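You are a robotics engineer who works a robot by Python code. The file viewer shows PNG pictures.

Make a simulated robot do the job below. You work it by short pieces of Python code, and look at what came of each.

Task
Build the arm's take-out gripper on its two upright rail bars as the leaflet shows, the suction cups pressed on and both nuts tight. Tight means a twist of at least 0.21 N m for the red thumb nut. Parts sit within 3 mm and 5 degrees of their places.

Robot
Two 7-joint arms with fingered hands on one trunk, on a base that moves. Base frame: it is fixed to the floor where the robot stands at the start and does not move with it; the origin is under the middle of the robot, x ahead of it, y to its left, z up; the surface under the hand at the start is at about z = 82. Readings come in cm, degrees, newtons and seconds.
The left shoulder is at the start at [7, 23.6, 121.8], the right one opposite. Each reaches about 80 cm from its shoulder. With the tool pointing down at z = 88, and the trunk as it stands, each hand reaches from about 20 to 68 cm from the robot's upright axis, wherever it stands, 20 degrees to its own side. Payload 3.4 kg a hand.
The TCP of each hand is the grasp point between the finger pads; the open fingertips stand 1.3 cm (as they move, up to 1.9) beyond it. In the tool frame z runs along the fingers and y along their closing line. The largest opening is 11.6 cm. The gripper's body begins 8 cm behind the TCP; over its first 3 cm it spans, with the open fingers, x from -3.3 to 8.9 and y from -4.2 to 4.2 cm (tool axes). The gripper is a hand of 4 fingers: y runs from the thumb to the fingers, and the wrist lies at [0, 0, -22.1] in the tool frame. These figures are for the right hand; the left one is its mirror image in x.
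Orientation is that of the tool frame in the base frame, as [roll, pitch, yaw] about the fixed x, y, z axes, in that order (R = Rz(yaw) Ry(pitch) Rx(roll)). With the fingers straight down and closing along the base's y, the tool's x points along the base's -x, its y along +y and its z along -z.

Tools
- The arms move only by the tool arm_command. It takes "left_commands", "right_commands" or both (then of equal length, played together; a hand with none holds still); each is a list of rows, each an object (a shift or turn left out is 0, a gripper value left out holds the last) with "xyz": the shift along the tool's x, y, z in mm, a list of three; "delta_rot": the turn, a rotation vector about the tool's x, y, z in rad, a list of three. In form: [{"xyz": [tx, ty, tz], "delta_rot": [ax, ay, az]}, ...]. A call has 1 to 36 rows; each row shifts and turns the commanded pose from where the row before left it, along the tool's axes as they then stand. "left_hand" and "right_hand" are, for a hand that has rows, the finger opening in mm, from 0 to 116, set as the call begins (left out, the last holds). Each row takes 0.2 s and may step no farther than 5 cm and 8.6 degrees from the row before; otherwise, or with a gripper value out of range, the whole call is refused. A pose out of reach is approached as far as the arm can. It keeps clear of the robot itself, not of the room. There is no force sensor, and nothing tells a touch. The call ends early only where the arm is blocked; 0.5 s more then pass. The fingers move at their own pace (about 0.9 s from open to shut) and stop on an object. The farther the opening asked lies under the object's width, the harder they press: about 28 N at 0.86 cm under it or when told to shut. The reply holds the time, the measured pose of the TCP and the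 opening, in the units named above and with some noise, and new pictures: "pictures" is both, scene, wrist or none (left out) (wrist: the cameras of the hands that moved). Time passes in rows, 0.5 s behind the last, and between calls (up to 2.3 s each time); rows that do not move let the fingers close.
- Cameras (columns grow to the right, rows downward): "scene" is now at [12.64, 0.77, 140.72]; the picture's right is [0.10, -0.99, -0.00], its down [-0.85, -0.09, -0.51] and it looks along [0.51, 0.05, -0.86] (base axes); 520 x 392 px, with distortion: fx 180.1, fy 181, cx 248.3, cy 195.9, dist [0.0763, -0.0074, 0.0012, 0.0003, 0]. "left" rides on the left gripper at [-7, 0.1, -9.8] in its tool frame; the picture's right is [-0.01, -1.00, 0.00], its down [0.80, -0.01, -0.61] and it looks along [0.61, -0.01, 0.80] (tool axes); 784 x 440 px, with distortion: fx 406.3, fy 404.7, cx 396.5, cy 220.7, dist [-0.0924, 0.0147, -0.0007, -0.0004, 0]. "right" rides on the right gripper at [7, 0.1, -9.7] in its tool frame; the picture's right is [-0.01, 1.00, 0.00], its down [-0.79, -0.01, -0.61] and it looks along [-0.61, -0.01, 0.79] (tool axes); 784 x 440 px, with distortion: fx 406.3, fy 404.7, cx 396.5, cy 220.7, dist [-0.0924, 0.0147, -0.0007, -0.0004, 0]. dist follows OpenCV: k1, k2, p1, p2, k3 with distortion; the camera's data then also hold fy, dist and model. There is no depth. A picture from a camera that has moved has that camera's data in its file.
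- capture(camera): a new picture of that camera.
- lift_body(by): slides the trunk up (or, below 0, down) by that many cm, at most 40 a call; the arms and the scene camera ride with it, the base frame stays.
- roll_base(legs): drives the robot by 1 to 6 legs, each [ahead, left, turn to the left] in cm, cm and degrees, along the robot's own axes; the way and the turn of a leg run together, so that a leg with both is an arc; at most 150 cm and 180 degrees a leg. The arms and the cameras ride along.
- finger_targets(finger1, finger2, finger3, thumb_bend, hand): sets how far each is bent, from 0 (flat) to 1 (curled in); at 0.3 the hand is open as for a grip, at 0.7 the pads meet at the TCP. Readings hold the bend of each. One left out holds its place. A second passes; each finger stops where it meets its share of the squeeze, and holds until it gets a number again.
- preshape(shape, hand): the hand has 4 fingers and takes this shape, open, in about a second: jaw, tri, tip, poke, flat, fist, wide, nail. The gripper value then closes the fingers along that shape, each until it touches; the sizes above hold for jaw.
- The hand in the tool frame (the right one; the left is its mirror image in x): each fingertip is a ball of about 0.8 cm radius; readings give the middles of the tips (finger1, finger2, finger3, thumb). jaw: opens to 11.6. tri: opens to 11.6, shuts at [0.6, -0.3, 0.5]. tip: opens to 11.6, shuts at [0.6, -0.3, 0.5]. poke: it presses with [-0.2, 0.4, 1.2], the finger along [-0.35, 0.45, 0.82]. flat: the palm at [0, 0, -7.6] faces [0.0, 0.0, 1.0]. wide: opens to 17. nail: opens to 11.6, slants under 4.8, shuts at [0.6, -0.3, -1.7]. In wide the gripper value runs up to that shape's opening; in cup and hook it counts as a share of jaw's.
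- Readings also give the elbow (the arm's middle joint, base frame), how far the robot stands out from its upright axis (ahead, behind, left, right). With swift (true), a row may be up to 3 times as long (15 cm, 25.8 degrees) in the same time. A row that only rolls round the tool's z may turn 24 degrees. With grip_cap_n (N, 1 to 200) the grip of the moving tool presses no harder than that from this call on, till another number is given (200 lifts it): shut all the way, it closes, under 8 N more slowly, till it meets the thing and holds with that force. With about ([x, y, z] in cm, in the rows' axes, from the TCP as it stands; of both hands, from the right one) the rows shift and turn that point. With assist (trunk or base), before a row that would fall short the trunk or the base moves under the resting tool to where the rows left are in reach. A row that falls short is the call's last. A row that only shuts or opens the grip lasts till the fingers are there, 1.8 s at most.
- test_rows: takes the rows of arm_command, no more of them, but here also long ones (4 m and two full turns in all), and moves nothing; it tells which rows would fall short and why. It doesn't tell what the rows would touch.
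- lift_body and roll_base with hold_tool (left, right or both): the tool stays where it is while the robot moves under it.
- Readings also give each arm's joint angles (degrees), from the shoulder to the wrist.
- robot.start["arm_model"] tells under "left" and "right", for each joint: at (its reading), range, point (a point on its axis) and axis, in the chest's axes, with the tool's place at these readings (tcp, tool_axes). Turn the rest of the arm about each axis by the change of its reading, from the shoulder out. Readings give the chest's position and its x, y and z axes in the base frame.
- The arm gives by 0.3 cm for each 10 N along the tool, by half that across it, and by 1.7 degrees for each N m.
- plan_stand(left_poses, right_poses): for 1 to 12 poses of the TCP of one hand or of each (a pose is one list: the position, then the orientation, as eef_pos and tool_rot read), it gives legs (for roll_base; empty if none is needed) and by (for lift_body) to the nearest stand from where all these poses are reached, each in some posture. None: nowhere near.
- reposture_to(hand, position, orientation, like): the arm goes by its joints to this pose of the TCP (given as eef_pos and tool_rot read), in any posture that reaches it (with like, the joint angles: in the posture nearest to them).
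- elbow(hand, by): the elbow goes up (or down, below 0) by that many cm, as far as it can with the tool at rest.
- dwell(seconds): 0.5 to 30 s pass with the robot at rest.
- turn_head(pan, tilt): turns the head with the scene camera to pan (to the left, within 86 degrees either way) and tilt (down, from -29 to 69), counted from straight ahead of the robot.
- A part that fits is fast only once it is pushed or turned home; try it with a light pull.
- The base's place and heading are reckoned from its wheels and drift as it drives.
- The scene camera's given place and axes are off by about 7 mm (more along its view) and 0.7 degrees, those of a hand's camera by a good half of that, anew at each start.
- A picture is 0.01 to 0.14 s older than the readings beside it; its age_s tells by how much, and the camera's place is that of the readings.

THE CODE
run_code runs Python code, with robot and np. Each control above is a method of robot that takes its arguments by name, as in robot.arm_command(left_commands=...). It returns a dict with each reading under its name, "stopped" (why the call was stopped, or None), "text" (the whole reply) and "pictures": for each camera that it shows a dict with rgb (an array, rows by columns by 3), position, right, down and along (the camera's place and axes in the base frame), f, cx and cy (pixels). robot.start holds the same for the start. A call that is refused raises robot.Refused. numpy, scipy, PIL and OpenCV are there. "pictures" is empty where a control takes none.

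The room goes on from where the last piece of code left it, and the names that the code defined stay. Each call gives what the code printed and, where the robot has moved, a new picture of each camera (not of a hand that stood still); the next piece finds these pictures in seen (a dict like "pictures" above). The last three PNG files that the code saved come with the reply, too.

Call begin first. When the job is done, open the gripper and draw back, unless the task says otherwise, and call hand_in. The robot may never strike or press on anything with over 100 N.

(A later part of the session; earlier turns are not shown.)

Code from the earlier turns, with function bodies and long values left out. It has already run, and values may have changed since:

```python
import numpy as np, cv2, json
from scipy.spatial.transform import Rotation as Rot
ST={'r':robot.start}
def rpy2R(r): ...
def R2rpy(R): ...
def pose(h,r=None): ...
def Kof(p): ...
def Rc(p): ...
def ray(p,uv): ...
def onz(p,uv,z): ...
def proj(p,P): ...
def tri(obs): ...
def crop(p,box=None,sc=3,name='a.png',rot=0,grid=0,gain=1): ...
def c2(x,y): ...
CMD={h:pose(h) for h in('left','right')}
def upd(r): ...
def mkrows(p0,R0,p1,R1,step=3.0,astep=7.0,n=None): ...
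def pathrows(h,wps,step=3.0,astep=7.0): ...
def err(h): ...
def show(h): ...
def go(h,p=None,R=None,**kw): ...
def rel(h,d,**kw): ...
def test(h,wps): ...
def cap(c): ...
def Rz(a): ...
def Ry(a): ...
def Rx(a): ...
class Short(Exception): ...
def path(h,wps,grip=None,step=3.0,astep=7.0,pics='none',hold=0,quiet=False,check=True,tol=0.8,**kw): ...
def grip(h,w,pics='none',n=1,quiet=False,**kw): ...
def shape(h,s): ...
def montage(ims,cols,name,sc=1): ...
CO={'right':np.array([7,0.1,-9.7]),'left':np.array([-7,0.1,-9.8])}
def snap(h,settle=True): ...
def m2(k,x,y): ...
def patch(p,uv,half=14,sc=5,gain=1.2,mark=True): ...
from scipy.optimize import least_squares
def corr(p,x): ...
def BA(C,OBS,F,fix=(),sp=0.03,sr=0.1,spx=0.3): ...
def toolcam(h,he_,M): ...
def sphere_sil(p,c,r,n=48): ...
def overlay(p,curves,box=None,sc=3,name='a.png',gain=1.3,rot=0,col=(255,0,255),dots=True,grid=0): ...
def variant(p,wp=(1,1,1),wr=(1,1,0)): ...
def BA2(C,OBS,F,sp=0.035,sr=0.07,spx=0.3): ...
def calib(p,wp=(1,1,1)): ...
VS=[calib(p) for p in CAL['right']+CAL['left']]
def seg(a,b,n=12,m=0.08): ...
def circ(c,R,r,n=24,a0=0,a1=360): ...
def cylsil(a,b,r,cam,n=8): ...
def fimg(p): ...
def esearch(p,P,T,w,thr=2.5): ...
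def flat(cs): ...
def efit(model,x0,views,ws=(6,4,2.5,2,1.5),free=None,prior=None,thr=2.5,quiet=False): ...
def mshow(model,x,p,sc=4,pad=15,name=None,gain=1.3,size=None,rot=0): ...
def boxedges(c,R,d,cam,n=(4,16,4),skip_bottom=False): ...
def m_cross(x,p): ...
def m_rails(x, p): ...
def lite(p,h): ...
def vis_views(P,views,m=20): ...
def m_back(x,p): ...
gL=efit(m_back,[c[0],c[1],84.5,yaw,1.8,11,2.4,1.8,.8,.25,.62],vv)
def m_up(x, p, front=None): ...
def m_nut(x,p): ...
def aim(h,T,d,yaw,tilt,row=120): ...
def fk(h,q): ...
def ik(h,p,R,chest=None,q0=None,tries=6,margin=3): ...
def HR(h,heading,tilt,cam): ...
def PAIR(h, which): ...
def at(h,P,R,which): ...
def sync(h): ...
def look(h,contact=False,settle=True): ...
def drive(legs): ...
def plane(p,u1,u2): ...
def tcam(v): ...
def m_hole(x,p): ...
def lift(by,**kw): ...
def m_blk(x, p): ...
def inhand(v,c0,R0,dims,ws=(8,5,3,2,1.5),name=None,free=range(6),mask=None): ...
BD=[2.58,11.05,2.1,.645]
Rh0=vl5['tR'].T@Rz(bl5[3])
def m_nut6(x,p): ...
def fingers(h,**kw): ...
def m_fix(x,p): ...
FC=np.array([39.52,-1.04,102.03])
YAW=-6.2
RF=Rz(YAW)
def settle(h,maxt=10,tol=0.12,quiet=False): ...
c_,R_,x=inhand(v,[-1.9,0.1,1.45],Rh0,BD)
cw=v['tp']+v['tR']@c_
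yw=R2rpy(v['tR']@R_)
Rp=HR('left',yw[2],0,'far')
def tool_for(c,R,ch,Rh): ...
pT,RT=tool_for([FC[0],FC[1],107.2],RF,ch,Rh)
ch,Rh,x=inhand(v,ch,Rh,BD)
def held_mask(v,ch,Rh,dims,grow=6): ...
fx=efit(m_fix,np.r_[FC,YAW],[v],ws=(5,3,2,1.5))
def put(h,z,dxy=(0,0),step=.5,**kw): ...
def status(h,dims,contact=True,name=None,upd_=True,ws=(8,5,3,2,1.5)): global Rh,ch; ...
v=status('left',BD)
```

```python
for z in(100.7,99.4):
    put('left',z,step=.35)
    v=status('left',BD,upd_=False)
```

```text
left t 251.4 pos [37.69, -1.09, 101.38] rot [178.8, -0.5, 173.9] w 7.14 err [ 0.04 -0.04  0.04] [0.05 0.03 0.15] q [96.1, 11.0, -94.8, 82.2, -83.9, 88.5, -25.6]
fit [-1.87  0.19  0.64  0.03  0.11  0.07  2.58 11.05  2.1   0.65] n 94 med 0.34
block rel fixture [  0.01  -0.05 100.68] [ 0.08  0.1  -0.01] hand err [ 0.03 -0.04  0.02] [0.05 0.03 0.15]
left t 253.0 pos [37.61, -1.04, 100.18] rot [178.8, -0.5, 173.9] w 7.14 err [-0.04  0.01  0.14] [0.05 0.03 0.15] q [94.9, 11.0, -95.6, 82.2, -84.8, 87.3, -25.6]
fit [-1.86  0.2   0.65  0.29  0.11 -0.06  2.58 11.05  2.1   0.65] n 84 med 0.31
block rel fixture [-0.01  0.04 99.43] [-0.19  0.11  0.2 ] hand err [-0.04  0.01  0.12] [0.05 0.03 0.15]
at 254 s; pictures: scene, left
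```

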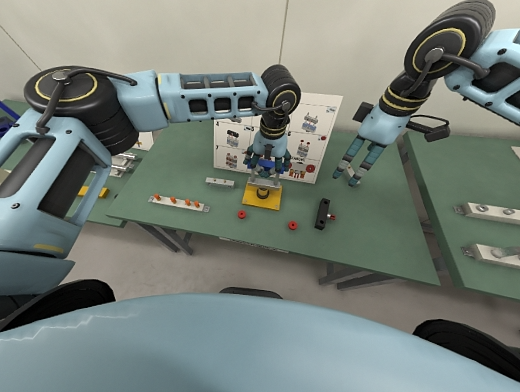

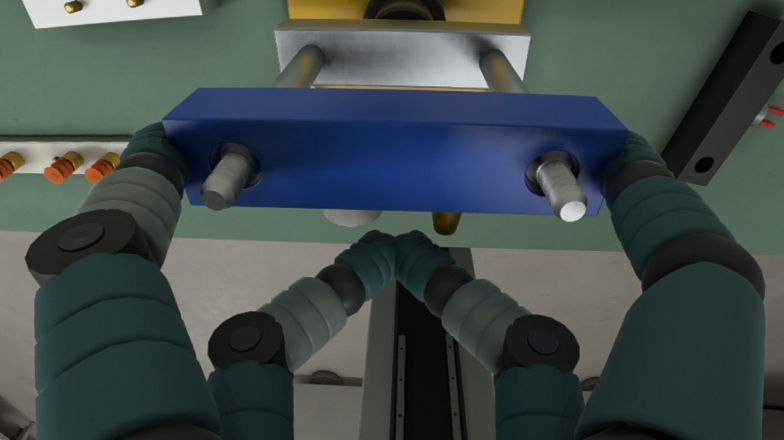

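```python
def swing(h,ptool,axis,ang,n=None,**kw):
    p0,R0=CMD[h];P=p0+R0@ptool;n=n or int(np.ceil(abs(ang)/3));wps=[]
    for i in range(1,n+1):
        R=Rot.from_rotvec(np.array(axis)*np.radians(ang*i/n)).as_matrix()@R0;wps.append((P-R@ptool,R))
    return path(h,wps,**kw)
ptool=np.array([-1.9,0.2,0.52])
for k in range(2):
    swing('left',ptool,RF[:,1],-16)
    Rw=RF;tp,tR=CMD['left'];Rh=tR.T@RF
    v=status('left',BD,name='a.png')
```

```text
left t 255.3 pos [37.72, -1.12, 99.75] rot [178.7, 15.7, 173.7] w 7.13 err [ 0.15 -0.08  0.25] [ 0.11 -0.18 -0.02] q [98.9, 15.7, -100.7, 99.1, -98.8, 78.2, -11.4]
fit [-1.89  0.02  0.39 -6.46  7.47  2.14  2.58 11.05  2.1   0.65] n 52 med 0.29
block rel fixture [ 0.16 -0.27 99.74] [6.92 7.3  0.25] hand err [ 0.15 -0.08  0.25] [ 0.11 -0.18 -0.02]
left t 257.6 pos [37.91, -1.12, 99.19] rot [178.7, 31.6, 173.5] w 7.09 err [ 0.26 -0.07  0.23] [ 0.09 -0.08 -0.19] q [100.4, 17.2, -106.2, 111.4, -118.3, 75.6, 4.6]
fit [ -2.21   0.08   0.26   0.29 -10.55  -1.08   2.58  11.05   2.1    0.65] n 32 med 0.54
block rel fixture [  0.46  -0.12 100.06] [ -0.68 -10.72   0.41] hand err [ 0.26 -0.08  0.23] [ 0.08 -0.18 -0.19]
at 258 s; pictures: scene, left, a.png
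```

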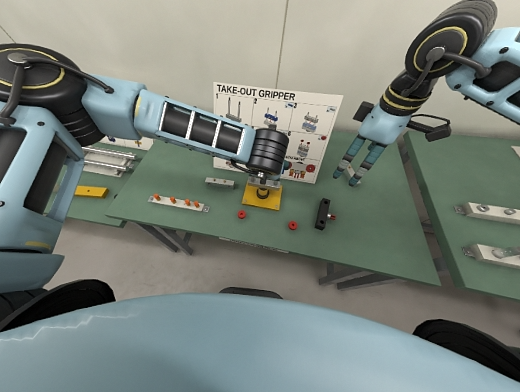

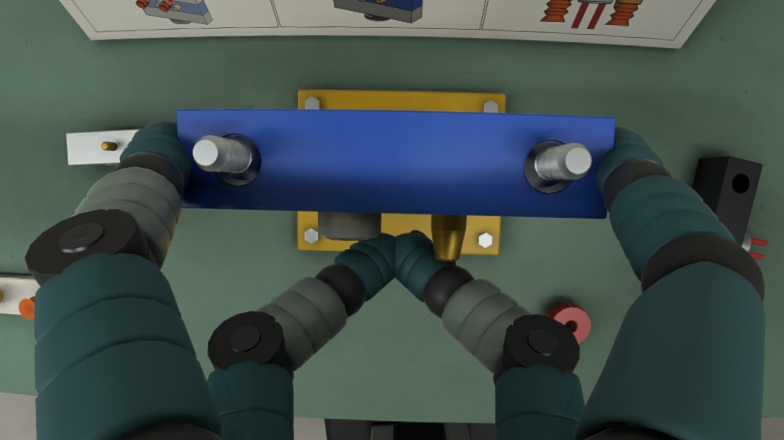

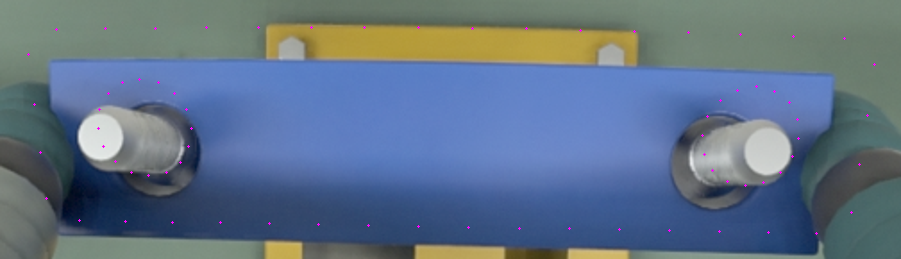

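```python
t=tcam(v)
def two_holes(v,u1,u2,Rg,h):
    """block centre in the tool frame from the two top hole centres, given a guess of its rotation"""
    t=tcam(v);o,d1=ray(t,u1);_,d2=ray(t,u2);n=Rg[:,2]
    a=d1/(d1@-n);b=d2/(d2@-n);s=8/np.linalg.norm(a-b);return o+s*(a+b)/2-n*h/2
Rh=CMD['left'][1].T@RF
ch=two_holes(v,(236,160),(550,167),Rh,2.1);print(ch)
ch,Rh,x=inhand(v,ch,Rh,BD,name='a.png',ws=(5,3,2,1.5))
print('block rel fixture',RF.T@(v['tp']+v['tR']@ch-[FC[0],FC[1],0]),R2rpy(RF.T@v['tR']@Rh),ST['r']['left_fingertips'])
```

```text
[-1.38  0.21  0.67]
fit [-1.51  0.22  0.7   0.65 -6.99 -0.71  2.58 11.05  2.1   0.65] n 64 med 0.23
block rel fixture [ 0.1   0.02 99.33] [-0.78 -7.15 -0.05] [[-1.85, 6.32, 0.44], [1.94, 0.65, 0.43], [1.9, -0.37, 0.39], [-1.98, -5.93, 0.57]]
at 258 s; pictures: a.png
```

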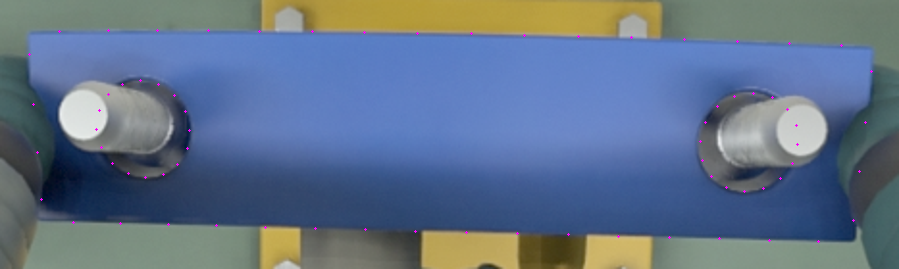

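```python
# take up the position offset first
CMDp,CMDR=CMD['left']
go('left',CMDp+np.array([0.15,0,0.1]),step=.3)
swing('left',np.array([-1.8,0.2,0.2]),RF[:,1],-8)
v=look('left',contact=True)
Rg=v['tR'].T@RF@Ry(-6);ch,Rh,x=inhand(v,ch+[.05,0,0],Rg,BD,name='a.png',ws=(6,4,3,2,1.5))
print('block rel fixture',RF.T@(v['tp']+v['tR']@ch-[FC[0],FC[1],0]),R2rpy(RF.T@v['tR']@Rh),err('left'))
put('left',99.2,step=.3,astep=2)
v=status('left',BD,name='b.png',ws=(5,3,2,1.5))
```

```text
left t 258.7 pos [37.94, -1.13, 99.21] rot [178.5, 31.6, 173.6] w 7.08 err [ 0.14 -0.08  0.15] [ 0.26 -0.1   0.02] q [100.4, 17.1, -106.2, 111.1, -118.1, 75.6, 4.4]
left t 259.9 pos [38.13, -0.98, 99.15] rot [178.6, 39.4, 173.6] w 7.08 err [0.2  0.08 0.31] [ 0.17  0.12 -0.01] q [100.4, 16.8, -109.3, 115.5, -128.7, 77.0, 12.3]
fit [-1.34  0.2   0.76  0.81 -2.08 -0.6   2.58 11.05  2.1   0.65] n 64 med 0.17
block rel fixture [ 0.12  0.08 99.33] [-1.   -8.09  0.03] (array([0.2 , 0.08, 0.3 ]), array([ 0.25,  0.11, -0.05]))
left t 262.0 pos [38.05, -1.01, 99.16] rot [177.3, 31.3, 172.9] w 7.06 err [0.08 0.08 0.01] [0.08 0.   0.06] q [100.4, 16.3, -106.2, 110.2, -117.6, 76.4, 3.7]
fit [-1.35  0.21  0.76  0.21 -2.11 -0.04  2.58 11.05  2.1   0.65] n 64 med 0.26
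block rel fixture [ 0.04  0.04 99.21] [-0.11 -2.12 -0.12] hand err [0.09 0.07 0.01] [0.08 0.   0.06]
at 262 s; pictures: scene, a.png, b.png
```

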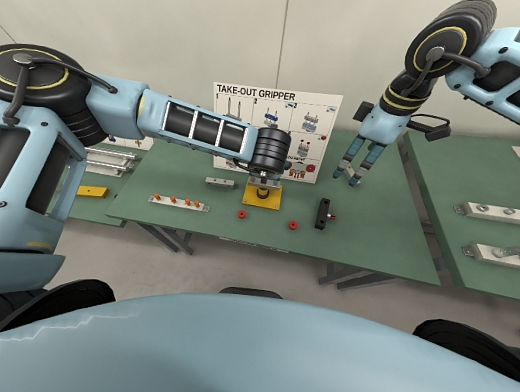

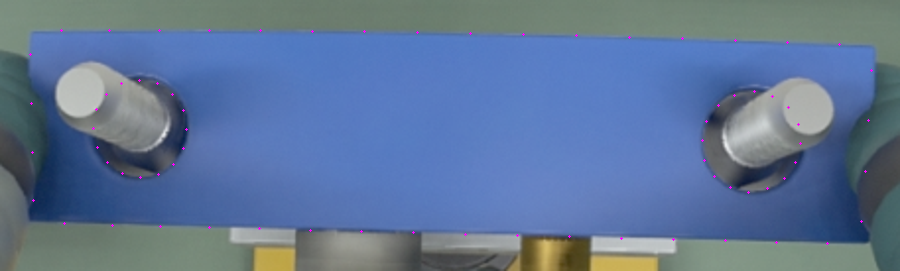

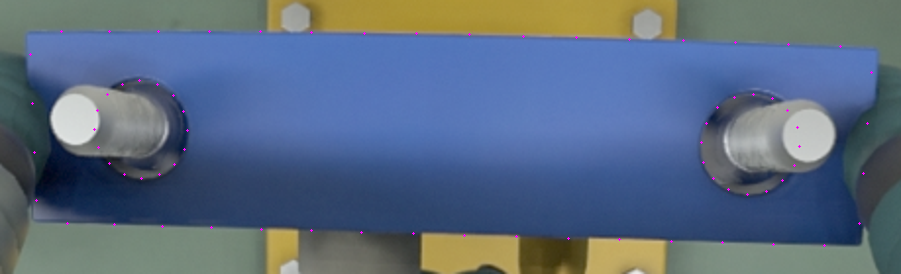

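```python
for z in(97.7,96.2,94.6,93.2):
    rel('left',[0,0,z-(CMD['left'][0]+CMD['left'][1]@ch)[2]],step=.4,quiet=True)
    v=status('left',BD,ws=(5,3,2,1.5),upd_=False)
    if np.linalg.norm(err('left')[0])>.35: break
```

```text
fit [-1.4   0.17  0.78  0.19 -3.14 -0.32  2.58 11.05  2.1   0.65] n 64 med 0.23
block rel fixture [ 0.13 -0.05 97.8 ] [-0.37 -5.28 -0.15] hand err [ 0.02 -0.04  0.19] [ 0.17 -0.01 -0.09]
fit [-1.36  0.19  0.83  0.04 -1.24 -0.25  2.58 11.05  2.1   0.65] n 67 med 0.31
block rel fixture [ 0.1   0.11 96.2 ] [-0.23 -3.51 -0.  ] hand err [0.09 0.2  0.08] [ 0.06 -0.2   0.06]
fit [-1.37  0.2   0.79  0.17 -0.94 -0.28  2.58 11.05  2.1   0.65] n 60 med 0.21
block rel fixture [ 0.11 -0.05 94.58] [-0.37 -3.2   0.  ] hand err [ 0.01 -0.12 -0.  ] [ 0.06 -0.2   0.06]
fit [-1.33  0.19  0.84  1.   -0.19 -0.72  2.58 11.05  2.1   0.65] n 58 med 0.35
block rel fixture [ 0.13  0.02 93.3 ] [-1.27 -2.42  0.02] hand err [0.1  0.03 0.23] [ 0.07 -0.1   0.06]
at 271 s; pictures: scene, left
```

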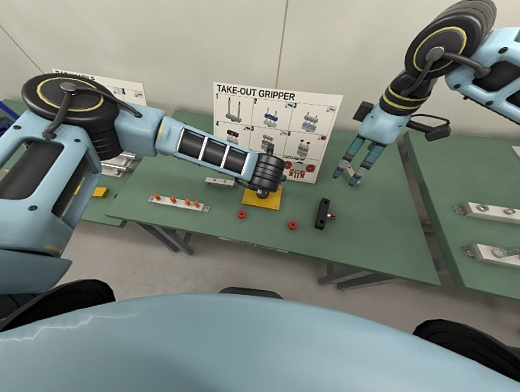

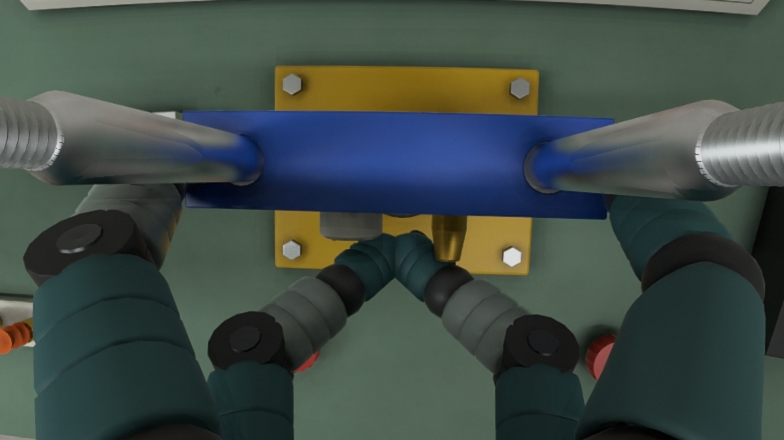

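```python
rel('left',[0,0,-1.15],step=.3)
v=status('left',BD,ws=(5,3,2,1.5),upd_=False)
grip('left',116);settle('left',quiet=True);print(ST['r']['left_fingertips'])
v=look('left');crop(v,(100,60,700,330),2.5,'a.png',gain=1.3)
```

```text
left t 272.0 pos [37.95, -0.96, 92.11] rot [177.2, 31.4, 172.8] w 7.06 err [-0.02  0.13  0.12] [ 0.16 -0.11  0.01] q [93.0, 13.9, -112.4, 106.6, -127.0, 72.1, 7.8]
fit [-1.32  0.2   0.84  0.7  -0.04 -0.55  2.58 11.05  2.1   0.65] n 60 med 0.29
block rel fixture [ 0.06  0.12 92.07] [-0.79 -2.2  -0.03] hand err [-0.02  0.13  0.11] [ 0.25 -0.02  0.06]
left w 11.59 bend [0.29, 0.3, 0.29, 0.3] tips [[-1.91, 6.71, 0.47], [1.91, 6.58, 0.44], [1.97, -6.7, 0.44], [-1.87, -6.65, 0.51]] err [-0.05  0.04  0.01] [ 0.06 -0.2  -0.04]
[[-1.87, 6.58, 0.43], [1.91, 6.58, 0.44], [1.89, -6.57, 0.54], [-1.87, -6.65, 0.51]]
at 277 s; pictures: scene, left, a.png
```

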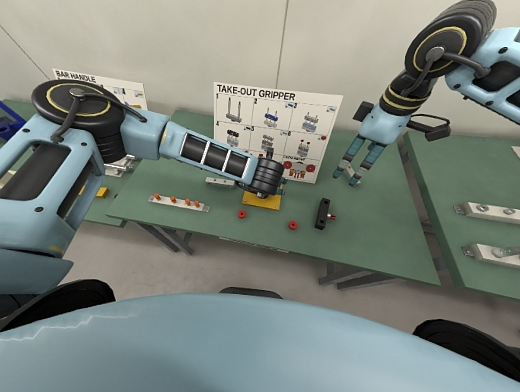

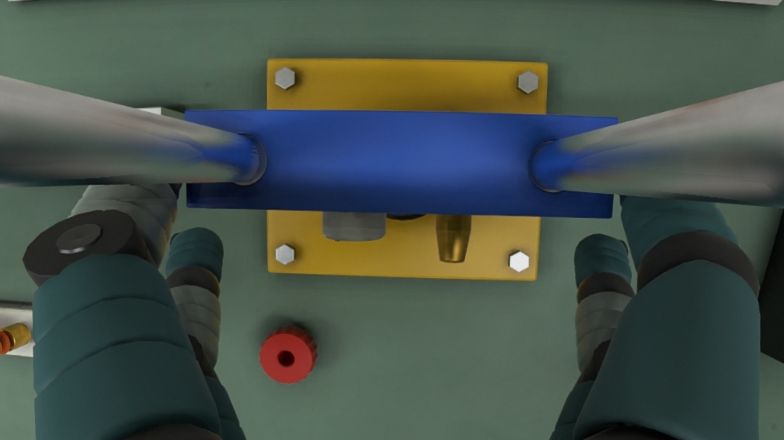

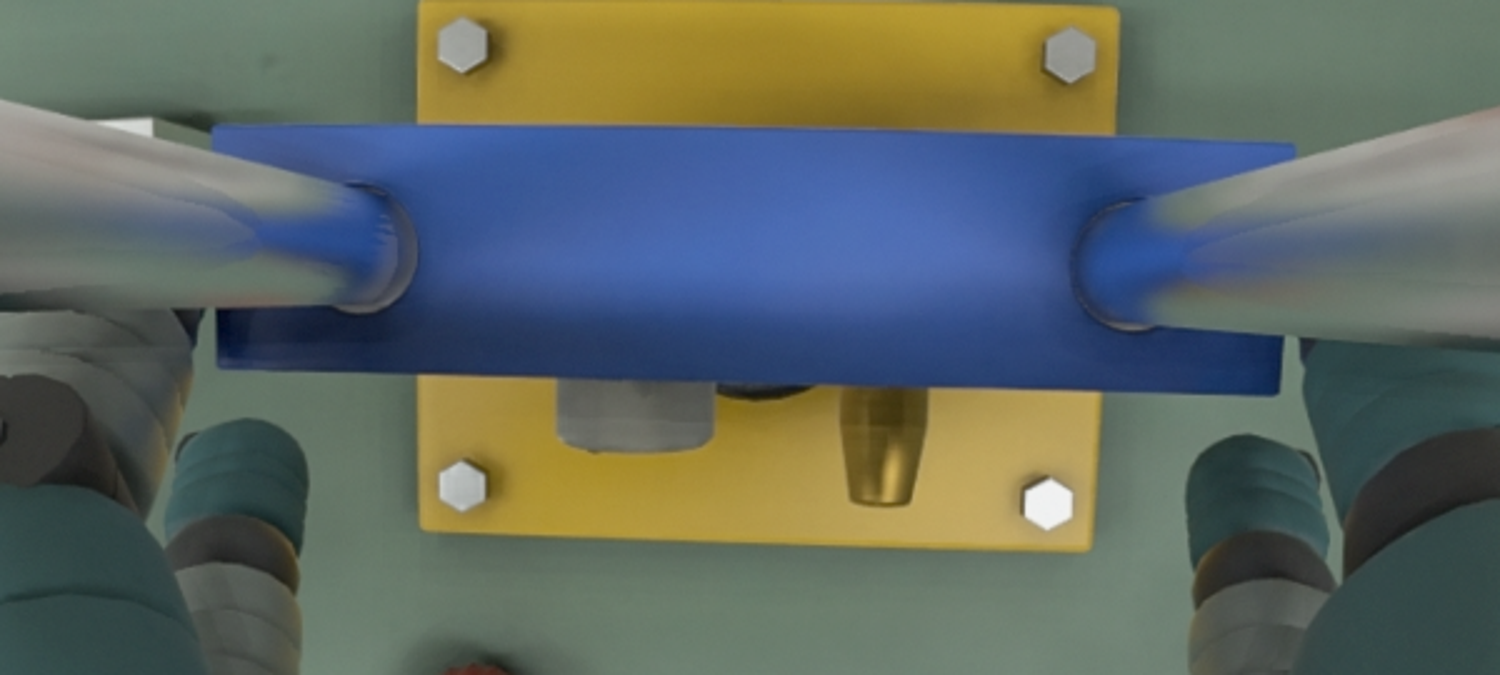

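```python
p0,R0=CMD['left']
go('left',p0-R0[:,2]*3-RF[:,0]*.5,step=.8)
go('left',p0-R0[:,2]*8-RF[:,0]*2,step=2)
v=look('left')
v['R0']=RF
xb=efit(m_blk,np.r_[FC[:2],92.05,0,0,0,BD],[v],ws=(5,3,2,1.5),free=range(6))
shape('left','wide');grip('left',128)
Rp=HR('left',gL[3],45,'far')
path('left',[([32,10,101],HR('left',gL[3],40,'far')),(at('left',[gL[0]-3,gL[1],89],Rp,'off')+[0,0,3],Rp),(at('left',[gL[0]-2,gL[1],87.5],Rp,'off'),Rp)])
vg=look('left')
GD=[2.1,11.05,2.6]
g2=efit(m_back,[gL[0]+.1,gL[1],84.65,gL[3],2.1,11.05,2.6,1.85,.8,.25,.645],[vg],free=(0,1,2,3))
mshow(m_back,g2,vg,size=900,name='a.png')
```

```text
left t 278.5 pos [35.82, -0.93, 94.56] rot [177.4, 31.4, 173.0] w 11.58 err [-0.09  0.05  0.02] [-0.04 -0.08  0.1 ] q [94.4, 14.9, -111.2, 112.0, -126.4, 75.2, 10.5]
left t 279.7 pos [31.76, -0.55, 98.95] rot [177.5, 31.5, 172.9] w 11.58 err [-0.05  0.17  0.14] [-0.14 -0.17 -0.05] q [98.7, 16.6, -106.6, 122.1, -121.6, 82.3, 14.4]
fit [39.56 -1.08 92.14 -1.32  0.22 -0.36  2.58 11.05  2.1   0.65] n 65 med 0.2
left wide w 16.84 bend [0.0, 0.0, 0.01, 0.0] tips [[-1.87, 9.18, -1.21], [1.89, 9.41, -1.36], [1.87, -9.15, -1.11], [-1.9, -9.42, -1.34]]
left w 12.69 bend [0.24, 0.24, 0.24, 0.3] tips [[-1.86, 7.25, 0.12], [1.94, 7.27, 0.1], [1.94, -7.2, 0.1], [-1.86, -7.2, 0.08]] err [-0.02  0.14  0.14] [ 0.04 -0.08 -0.04]
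left t 286.4 pos [41.6, 15.96, 89.3] rot [179.8, 45.2, 176.0] w 12.61 err [-0.1   0.07  0.1 ] [ 0.13 -0.21 -0.28] q [90.3, 45.9, -125.4, 119.5, -162.1, 59.0, 13.2]
fit [42.86 15.92 84.59 -3.8   2.1  11.05  2.6   1.85  0.8   0.25  0.65] n 81 med 0.55
at 287 s; pictures: scene, left, a.png
```

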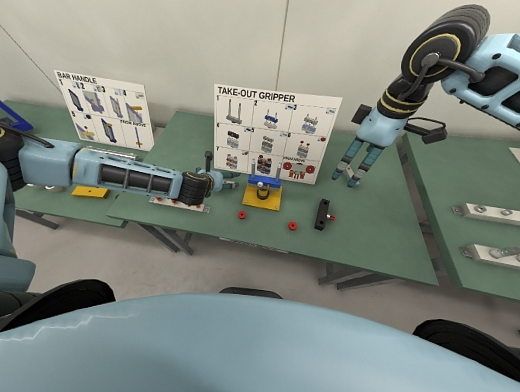

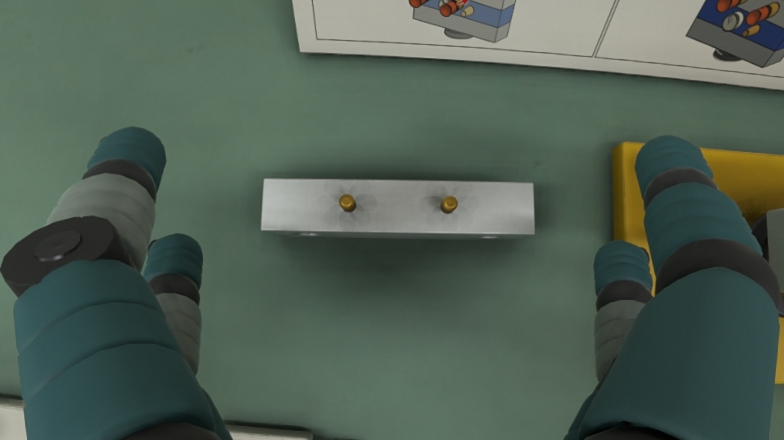

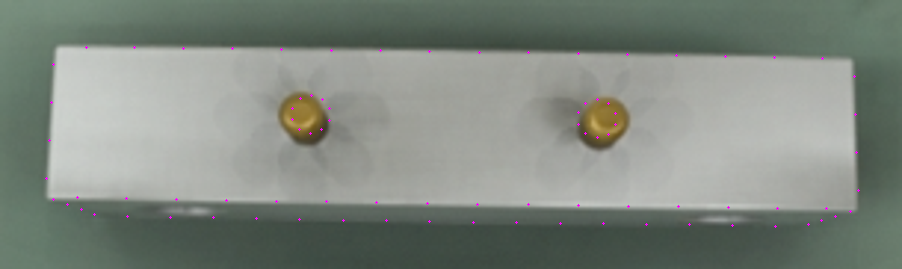

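```python
Rp=HR('left',g2[3],45,'far')
Pg=np.array([g2[0],g2[1],83.35])
go('left',at('left',Pg+[-.5,0,1.5],Rp,'off'),Rp,step=1.2)
go('left',at('left',Pg,Rp,'off'),Rp,step=.5,hold=1)
vg2=look('left')
Rh=vg2['tR'].T@Rz(g2[3])@Ry(90)   # block frame: front (-x) points up
ch=vg2['tR'].T@(Pg-vg2['tp'])
GB=[2.6,11.05,2.1,.645]
ch,Rh,x=inhand(vg2,ch,Rh,GB,name='a.png',ws=(5,3,2,1.5))
print((vg2['tR']@Rh)[:,0],ST['r']['left_fingertips'])
```

```text
left t 288.0 pos [43.45, 15.81, 86.62] rot [179.8, 45.2, 176.1] w 12.61 err [ 0.1  -0.05  0.07] [ 0.13 -0.21  0.04] q [88.2, 42.1, -126.6, 112.8, -163.6, 55.6, 15.5]
left t 290.4 pos [43.79, 15.75, 84.93] rot [179.9, 44.9, 176.2] w 12.61 err [-0.06 -0.11 -0.12] [0.08 0.1  0.07] q [99.6, 26.9, -146.1, 108.3, -164.6, 49.5, 37.1]
fit [ 1.87  0.15  0.54  3.41 -0.73 -3.68  2.6  11.05  2.1   0.65] n 34 med 0.23
[ 0.01 -0.09 -1.  ] [[-1.86, 7.25, 0.12], [1.94, 7.27, 0.1], [1.94, -7.2, 0.1], [-1.86, -7.2, 0.08]]
at 291 s; pictures: scene, left, a.png
```

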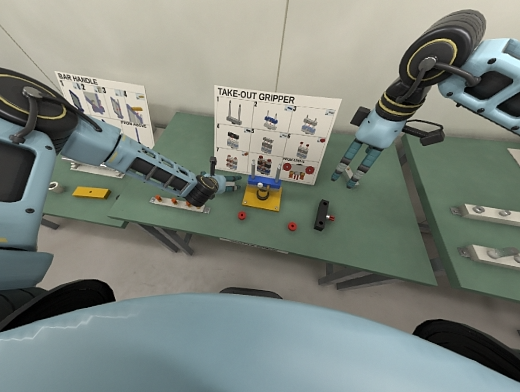

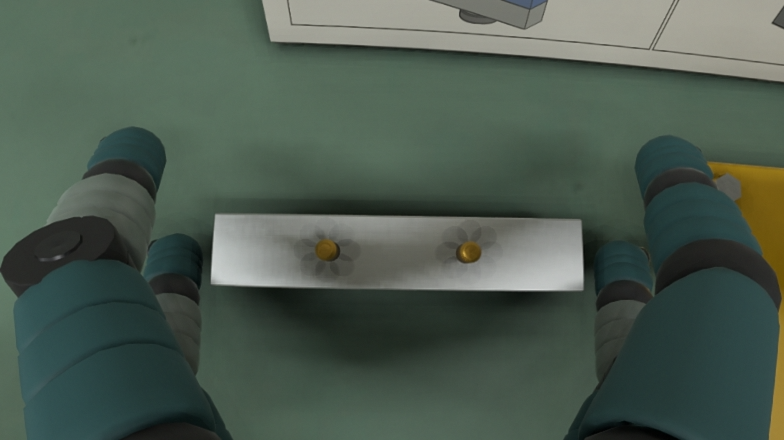

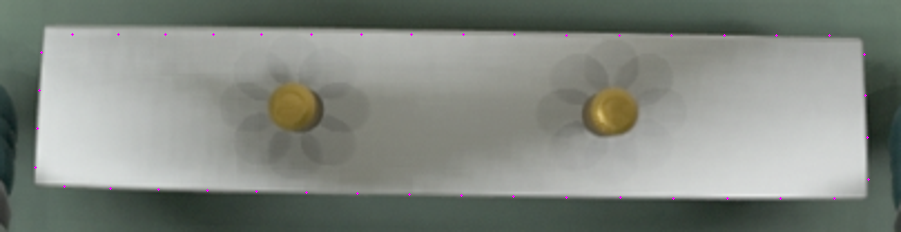

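```python
def m_grey(x,p):
    # x: c3, rotvec3, depth,len,height,hole r, nipple y, nipple len, nipple r, tip r
    R=Rot.from_rotvec(np.radians(x[3:6])).as_matrix()@p['R0'];c=np.array(x[:3]);cam=p['position']
    o=m_blk(x,p)
    for s in(-1,1):
        b=c+R@[-x[6]/2,s*x[10],0];tip=b-R[:,0]*x[11]
        vv=(cam-tip)/np.linalg.norm(cam-tip);ca=-vv@R[:,0]
        # silhouette: far half of the tip ring and the sides
        w=vv+R[:,0]*ca;w/=np.linalg.norm(w)+1e-9;u=np.cross(R[:,0],w)
        o+=[circ(tip+R[:,0]*.08,np.c_[-w,u,R[:,0]],x[12],9,-80,80)+(ca>-.1,)]
        o+=[circ(b,np.c_[w,u,R[:,0]],x[12],7,-60,60)+(ca>.1,)]
        o+=[(P,T,ca<.97) for P,T,_ in cylsil(b-R[:,0]*.1,tip+R[:,0]*.15,x[12],cam,3)]
    return o
for v_ in(vg,vg2): v_['R0']=Rz(g2[3])@Ry(90)
for v_ in(vg,vg2):
    xg=efit(m_grey,np.r_[Pg,0,0,0,2.6,11.05,2.2,.645,1.8,.8,.3],[v_],ws=(4,3,2,1.5),free=(0,1,2,5,8,10,11,12))
v_=VS[2];v_['R0']=vg['R0']
xg2=efit(m_grey,np.r_[42.72,15.95,83.3,0,0,0,2.6,11.05,2.2,.645,1.8,.8,.3],[v_],ws=(4,3,2,1.5),free=(0,1,2,5,8,10,11,12))
montage([mshow(m_grey,xg,vg2,size=900),mshow(m_grey,xg2,v_,size=500)],2,'a.png')
```

```text
code19:29: RuntimeWarning: invalid value encountered in sqrt
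  s=min(r/L,.9);return [seg(a+r*(s*v+k*np.sqrt(1-s*s)*w),b+r*(s*v+k*np.sqrt(1-s*s)*w),n)+(True,) for k in(-1,1)]
fit [42.86 15.92 83.26  0.    0.   -0.03  2.6  11.05  2.15  0.65  1.99  0.87  0.28] n 93 med 0.1
fit [42.92 15.95 83.32  0.    0.    0.01  2.6  11.05  2.17  0.65  1.99  0.8   0.29] n 72 med 0.15
fit [42.61 15.83 83.53  0.    0.    0.04  2.6  11.05  2.15  0.65  1.99  0.85  0.28] n 139 med 0.17
at 291 s; pictures: a.png
```

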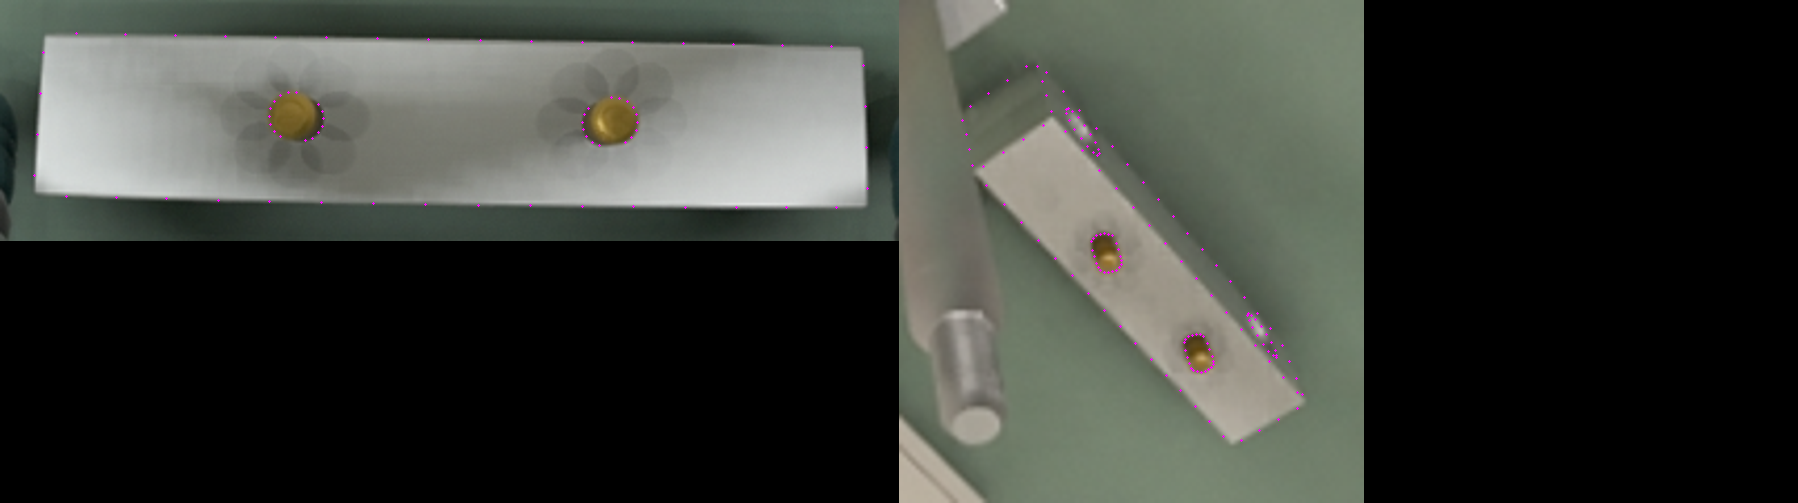

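```python
GG=[2.6,11.05,2.15,.645,2.0,.85,.28]
def inhand(v,c0,R0,dims,ws=(8,5,3,2,1.5),name=None,free=range(6),mask=None):
    t=tcam(v);t['R0']=R0;t['mask']=mask;m=m_grey if len(dims)>4 else m_blk
    x=efit(m,np.r_[c0,0,0,0,dims],[t],ws=ws,free=free)
    if name: mshow(m,x,t,size=900,gain=1.5,name=name)
    return x[:3],Rot.from_rotvec(np.radians(x[3:6])).as_matrix()@R0,x
Rh=vg2['tR'].T@vg2['R0'];ch=vg2['tR'].T@(xg[:3]-vg2['tp']);print(ch)
fingers('left',finger2=0.7,finger3=0.7);settle('left')
v=look('left',contact=True);ch,Rh,x=inhand(v,ch,Rh,GG)
rel('left',[0,0,1],step=.5)
for i in range(3):
    v=look('left');ch,Rh,x=inhand(v,ch,Rh,GG,ws=(5,3,2,1.5),name='a.png');print(ST['r']['time_s'],ST['r']['left_fingertips'],ST['r']['left_grip_width'])
    upd(robot.dwell(seconds=3))
```

```text
[1.9  0.05 0.58]
left bend [0.24, 0.28, 0.36, 0.3] tips [[-1.86, 7.25, 0.12], [1.92, 6.77, 0.3], [1.94, -5.69, 0.65], [-1.86, -7.2, 0.08]] w 12.95
   292.7 [ 7.25  6.94 -5.69 -7.2 ] [0.12 0.35 0.65 0.08] 12.95
   293.5 [ 7.25  6.94 -5.69 -7.2 ] [0.12 0.35 0.65 0.08] 12.95
   294.3 [ 7.25  6.94 -5.69 -7.2 ] [0.12 0.35 0.65 0.08] 12.95
fit [ 2.17  0.05  0.38  2.8  15.86 -1.34  2.6  11.05  2.15  0.65  2.    0.85  0.28] n 59 med 0.46
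left t 295.6 pos [43.81, 15.9, 85.81] rot [179.9, 45.0, 176.2] w 12.95 err [-0.04  0.05 -0.24] [ 0.06 -0.03  0.06] q [99.5, 29.8, -143.8, 110.0, -164.0, 50.6, 33.5]
fit [ 2.1   0.09  0.42  1.39  1.58 -0.03  2.6  11.05  2.15  0.65  2.    0.85  0.28] n 52 med 0.26
296.1 [[-1.86, 7.25, 0.12], [1.93, 6.85, 0.17], [1.92, -5.5, 0.76], [-1.86, -7.2, 0.08]] 12.95
fit [ 2.16  0.07  0.46  0.6   0.53 -0.51  2.6  11.05  2.15  0.65  2.    0.85  0.28] n 52 med 0.39
299.6 [[-1.86, 7.25, 0.12], [1.93, 6.85, 0.17], [1.92, -5.5, 0.76], [-1.86, -7.2, 0.08]] 12.95
fit [ 2.3   0.01  0.57  0.71  0.47 -0.64  2.6  11.05  2.15  0.65  2.    0.85  0.28] n 47 med 0.27
303.1 [[-1.86, 7.25, 0.12], [1.93, 6.85, 0.17], [1.92, -5.5, 0.76], [-1.86, -7.2, 0.08]] 12.95
at 306 s; pictures: scene, left, a.png
```

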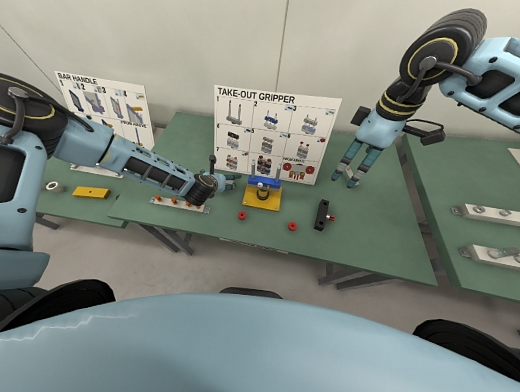

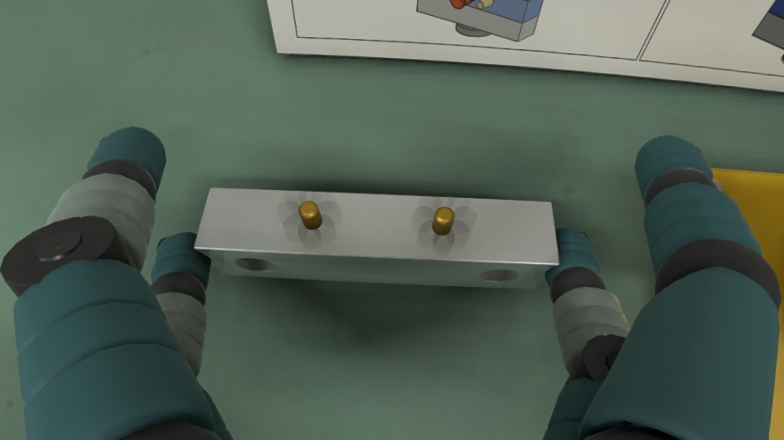

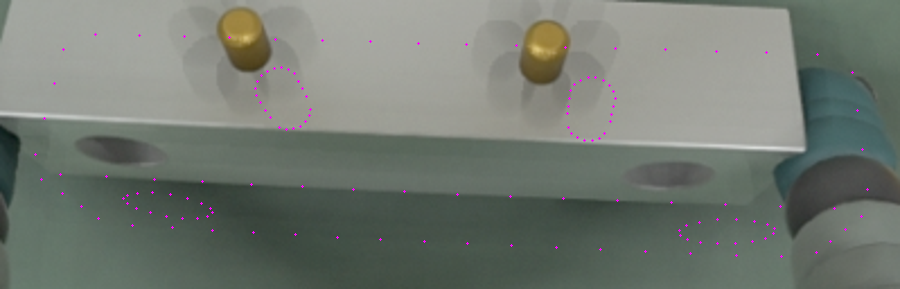

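```python
def pnp(t,pts,uvs,c0,R0):
    pts=np.array(pts,float);uvs=np.array(uvs,float)
    f=lambda x:(proj(t,x[:3]+pts@(Rot.from_rotvec(x[3:]).as_matrix()@R0).T)-uvs).ravel()
    s=least_squares(f,np.r_[c0,0,0,0]);print('pnp',s.x[:3],np.degrees(s.x[3:]),'rms',s.fun.std().round(2))
    return s.x[:3],Rot.from_rotvec(s.x[3:]).as_matrix()@R0
Rh_ref=vg2['tR'].T@vg2['R0']
a,b,c=1.3,5.52,1.07
ch,Rh=pnp(tcam(v),[(-a,b,c),(-a,-b,c),(-a,-b,-c),(-a,b,-c),(0,4,-c),(0,-4,-c)],[(211,188),(551,201),(558,264),(195,248),(255,264),(499,275)],[1.9,.5,.6],Rh_ref)
ch,Rh,x=inhand(v,ch,Rh,GG,ws=(4,3,2,1.5))
v=look('left');ch,Rh,x=inhand(v,ch,Rh,GG,ws=(4,3,2,1.5),name='a.png')
print('turned in hand',np.degrees(Rot.from_matrix(Rh@Rh_ref.T).as_rotvec()),'world',v['tp']+v['tR']@ch,'front',-(v['tR']@Rh)[:,0])
```

```text
pnp [1.88 0.71 1.25] [ 2.32 17.57  0.36] rms 0.4
fit [ 1.86  0.7   1.22 -0.82  0.52  0.75  2.6  11.05  2.15  0.65  2.    0.85  0.28] n 138 med 0.26
fit [ 1.87  0.7   1.22  0.02  0.24  0.05  2.6  11.05  2.15  0.65  2.    0.85  0.28] n 139 med 0.27
turned in hand [ 1.41 18.35  1.02] world [43.43 16.63 83.66] front [ 0.31 -0.02  0.95]
at 307 s; pictures: scene, a.png
```

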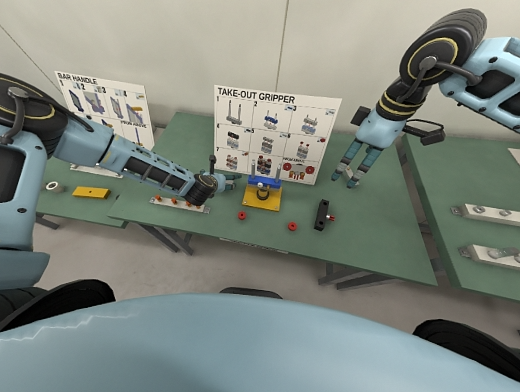

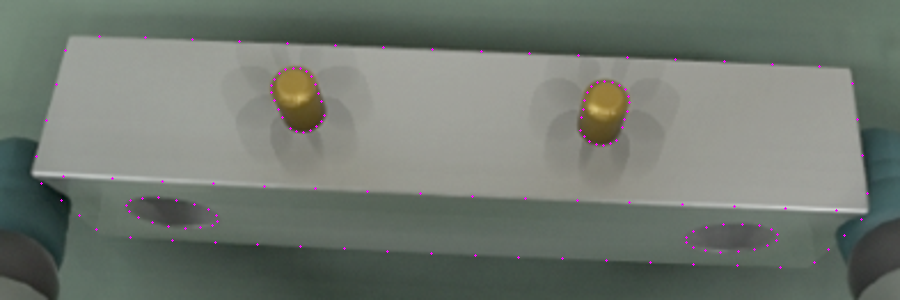

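```python
TZ=82.05
def roll_path(h,yaw,phi0,phi1,e0,e1,n):
    wps=[]
    for i in range(1,n+1):
        ph=phi0+(phi1-phi0)*i/n;e=e0+(e1-e0)*i/n
        Rb=Rz(yaw)@Ry(90+ph)
        c=e-Rb@np.array([1.3,0,1.075])
        wps.append(tool_for(c,Rb,ch,Rh))
    return wps
Rw=v['tR']@Rh;cw=v['tp']+v['tR']@ch
e0=cw+Rw@[1.3,0,1.075];print('edge',e0,R2rpy(Rw@Ry(-90)))
yw=R2rpy(Rw@Ry(-90))[2]
e1=np.array([41.5,e0[1],e0[2]+.02])
w=roll_path('left',yw,18,45,e0,e1,9)
path('left',w,step=1,astep=4)
v=look('left',contact=True);ch,Rh,x=inhand(v,ch,Rh,GG,ws=(8,5,3,2,1.5),name='a.png')
Rw=v['tR']@Rh;cw=v['tp']+v['tR']@ch;print('edge',cw+Rw@[1.3,0,1.075],R2rpy(Rw@Ry(-90)))
```

```text
edge [44.05 16.55 82.09] [-0.61 18.09 -5.65]
left t 309.2 pos [42.99, 15.53, 85.57] rot [178.5, 18.0, 175.0] w 12.95 err [ 0.   -0.16  0.05] [ 0.11  0.2  -0.13] q [101.4, 29.6, -133.7, 97.7, -106.5, 44.8, -17.5]
fit [ 1.73  0.76  1.4   0.42 -4.36  0.27  2.6  11.05  2.15  0.65  2.    0.85  0.28] n 139 med 0.27
edge [41.82 16.41 82.03] [-0.2  40.83 -6.43]
at 310 s; pictures: scene, left, a.png
```

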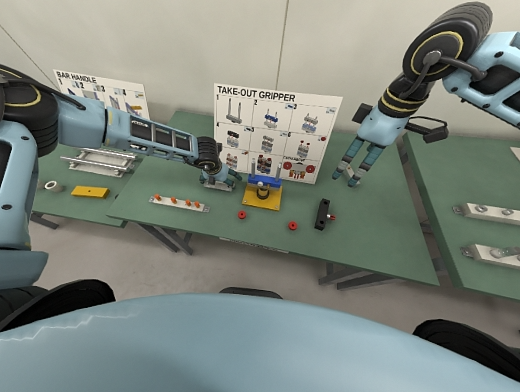

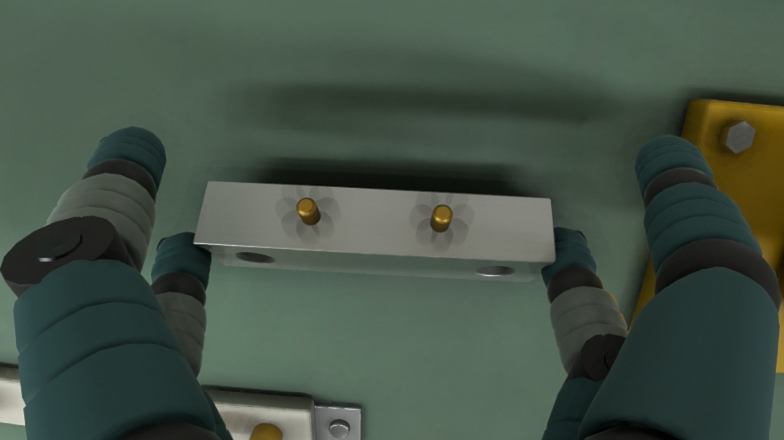

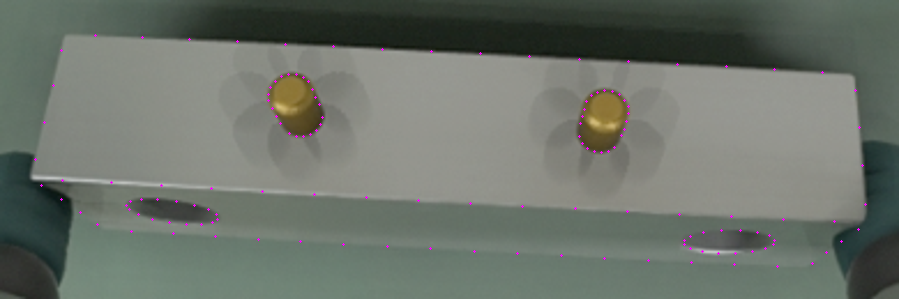

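```python
e0=cw+Rw@[1.3,0,1.075];e1=np.array([40.5,e0[1],e0[2]+.02])
w=roll_path('left',-6.4,41,72,e0,e1,10)
print(w[-1][0],R2rpy(w[-1][1]),'camera',w[-1][0]+w[-1][1]@CO['left'])
path('left',w,step=1,astep=4)
v=look('left',contact=True);ch,Rh,x=inhand(v,ch,Rh,GG,ws=(8,5,3,2,1.5))
Rw=v['tR']@Rh;cw=v['tp']+v['tR']@ch;print('edge',cw+Rw@[1.3,0,1.075],R2rpy(Rw@Ry(-90)))
grip('left',135);settle('left',quiet=True);print(ST['r']['left_fingertips'])
go('left',CMD['left'][0]+[-1.5,0,6],step=1.5)
v=look('left')
```

```text
[43.31 15.32 84.42] [177.73 -13.14 174.81] camera [52.29 14.21 92.37]
left t 312.3 pos [43.36, 15.02, 84.63] rot [177.0, -13.1, 174.9] w 13.36 err [ 0.05 -0.3   0.21] [ 0.71 -0.11 -0.07] q [86.6, 13.7, -120.2, 53.7, -68.8, 76.0, -60.2]
fit [ 1.7   0.83  1.43 -2.46  3.79  3.89  2.6  11.05  2.15  0.65  2.    0.85  0.28] n 31 med 0.51
edge [40.57 16.38 82.3 ] [ 8.72 75.91 -2.26]
left w 13.46 bend [0.18, 0.2, 0.2, 0.31] tips [[-1.96, 7.76, -0.21], [1.88, 7.44, -0.15], [1.81, -7.65, -0.11], [-1.86, -7.58, -0.1]] err [ 0.2  -0.05  0.13] [ 0.61 -0.1   0.05]
[[-1.87, 7.46, -0.07], [1.88, 7.44, -0.15], [1.81, -7.65, -0.11], [-1.86, -7.58, -0.1]]
left t 319.6 pos [41.86, 15.19, 90.39] rot [177.5, -13.2, 174.8] w 13.35 err [ 0.05 -0.13 -0.03] [ 0.23  0.04 -0.06] q [95.1, 20.8, -118.8, 68.2, -68.6, 79.0, -54.3]
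at 320 s; pictures: scene, left
```

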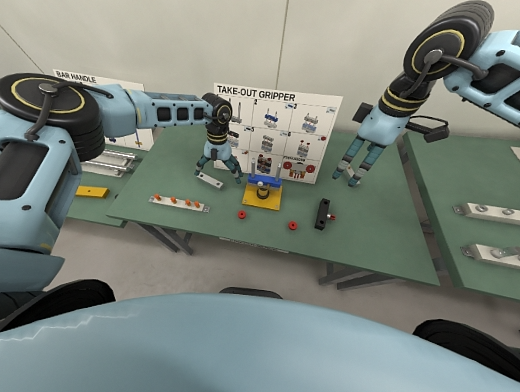

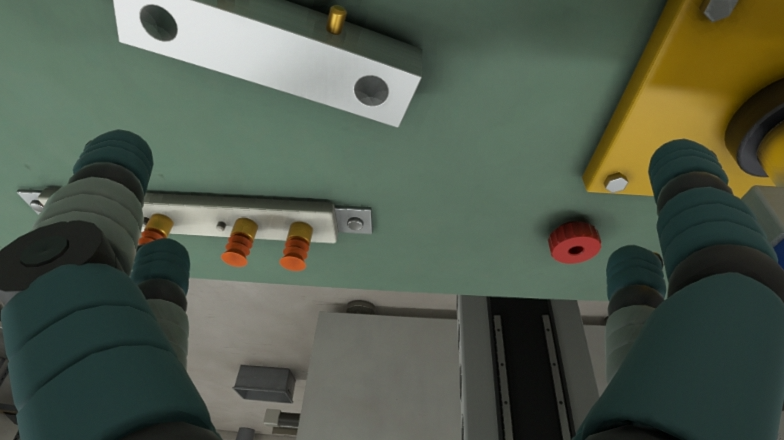

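```python
a=onz(v,(158,22),84.2);b=onz(v,(371,90),84.2);print(a,b,np.linalg.norm(a-b))
c=(a+b)/2;d=b-a;yg=np.degrees(np.arctan2(-d[0],d[1]));print(c,yg,'front',Rz(yg)@[-1,0,0])
shape('left','jaw');grip('left',60)
Rp=HR('left',(yg-90)%360 if (yg-90)%360<180 else (yg-90)%360-360,0,'far');print(R2rpy(Rp))
path('left',[([40,17,96],HR('left',0,0,'far')),(np.r_[c[:2],93],Rp)])
v=look('left');v['R0']=Rz(yg)
xg=efit(m_grey,np.r_[c[:2],83.12,0,0,0,GG],[v],ws=(6,4,3,2,1.5),free=(0,1,2,5))
mshow(m_grey,xg,v,size=600,name='a.png')
print('leaflet corner before',onz(vg,(300,52),82.1),onz(vg2,(271,42),82.1))
```

```text
[45.42 23.79 84.2 ] [42.09 16.61 84.2 ] 7.910509136399953
[43.76 20.2  84.2 ] 155.12431913533115 front [ 0.91 -0.42  0.  ]
left jaw w 11.57 bend [0.3, 0.29, 0.29, 0.29] tips [[-1.9, 6.74, 0.4], [1.86, 6.7, 0.33], [1.89, -6.69, 0.37], [-1.87, -6.73, 0.36]]
left w 5.94 bend [0.5, 0.5, 0.5, 0.5] tips [[-1.9, 3.66, 0.44], [1.92, 3.66, 0.52], [1.9, -3.64, 0.39], [-1.87, -3.79, 0.51]] err [ 0.05 -0.1  -0.02] [0.19 0.03 0.04]
[-180.      0.   -114.88]
left t 325.7 pos [43.8, 20.2, 93.12] rot [179.8, -0.3, -115.2] w 5.98 err [0.04 0.   0.12] [-0.19  0.31 -0.32] q [105.5, 33.8, -125.4, 83.8, -72.7, 65.7, 16.8]
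fit [43.67 20.25 82.98  0.    0.    0.07  2.6  11.05  2.15  0.65  2.    0.85  0.28] n 78 med 0.43
leaflet corner before [51.35 20.35 82.1 ] [51.45 20.42 82.1 ]
at 326 s; pictures: scene, left, a.png
```

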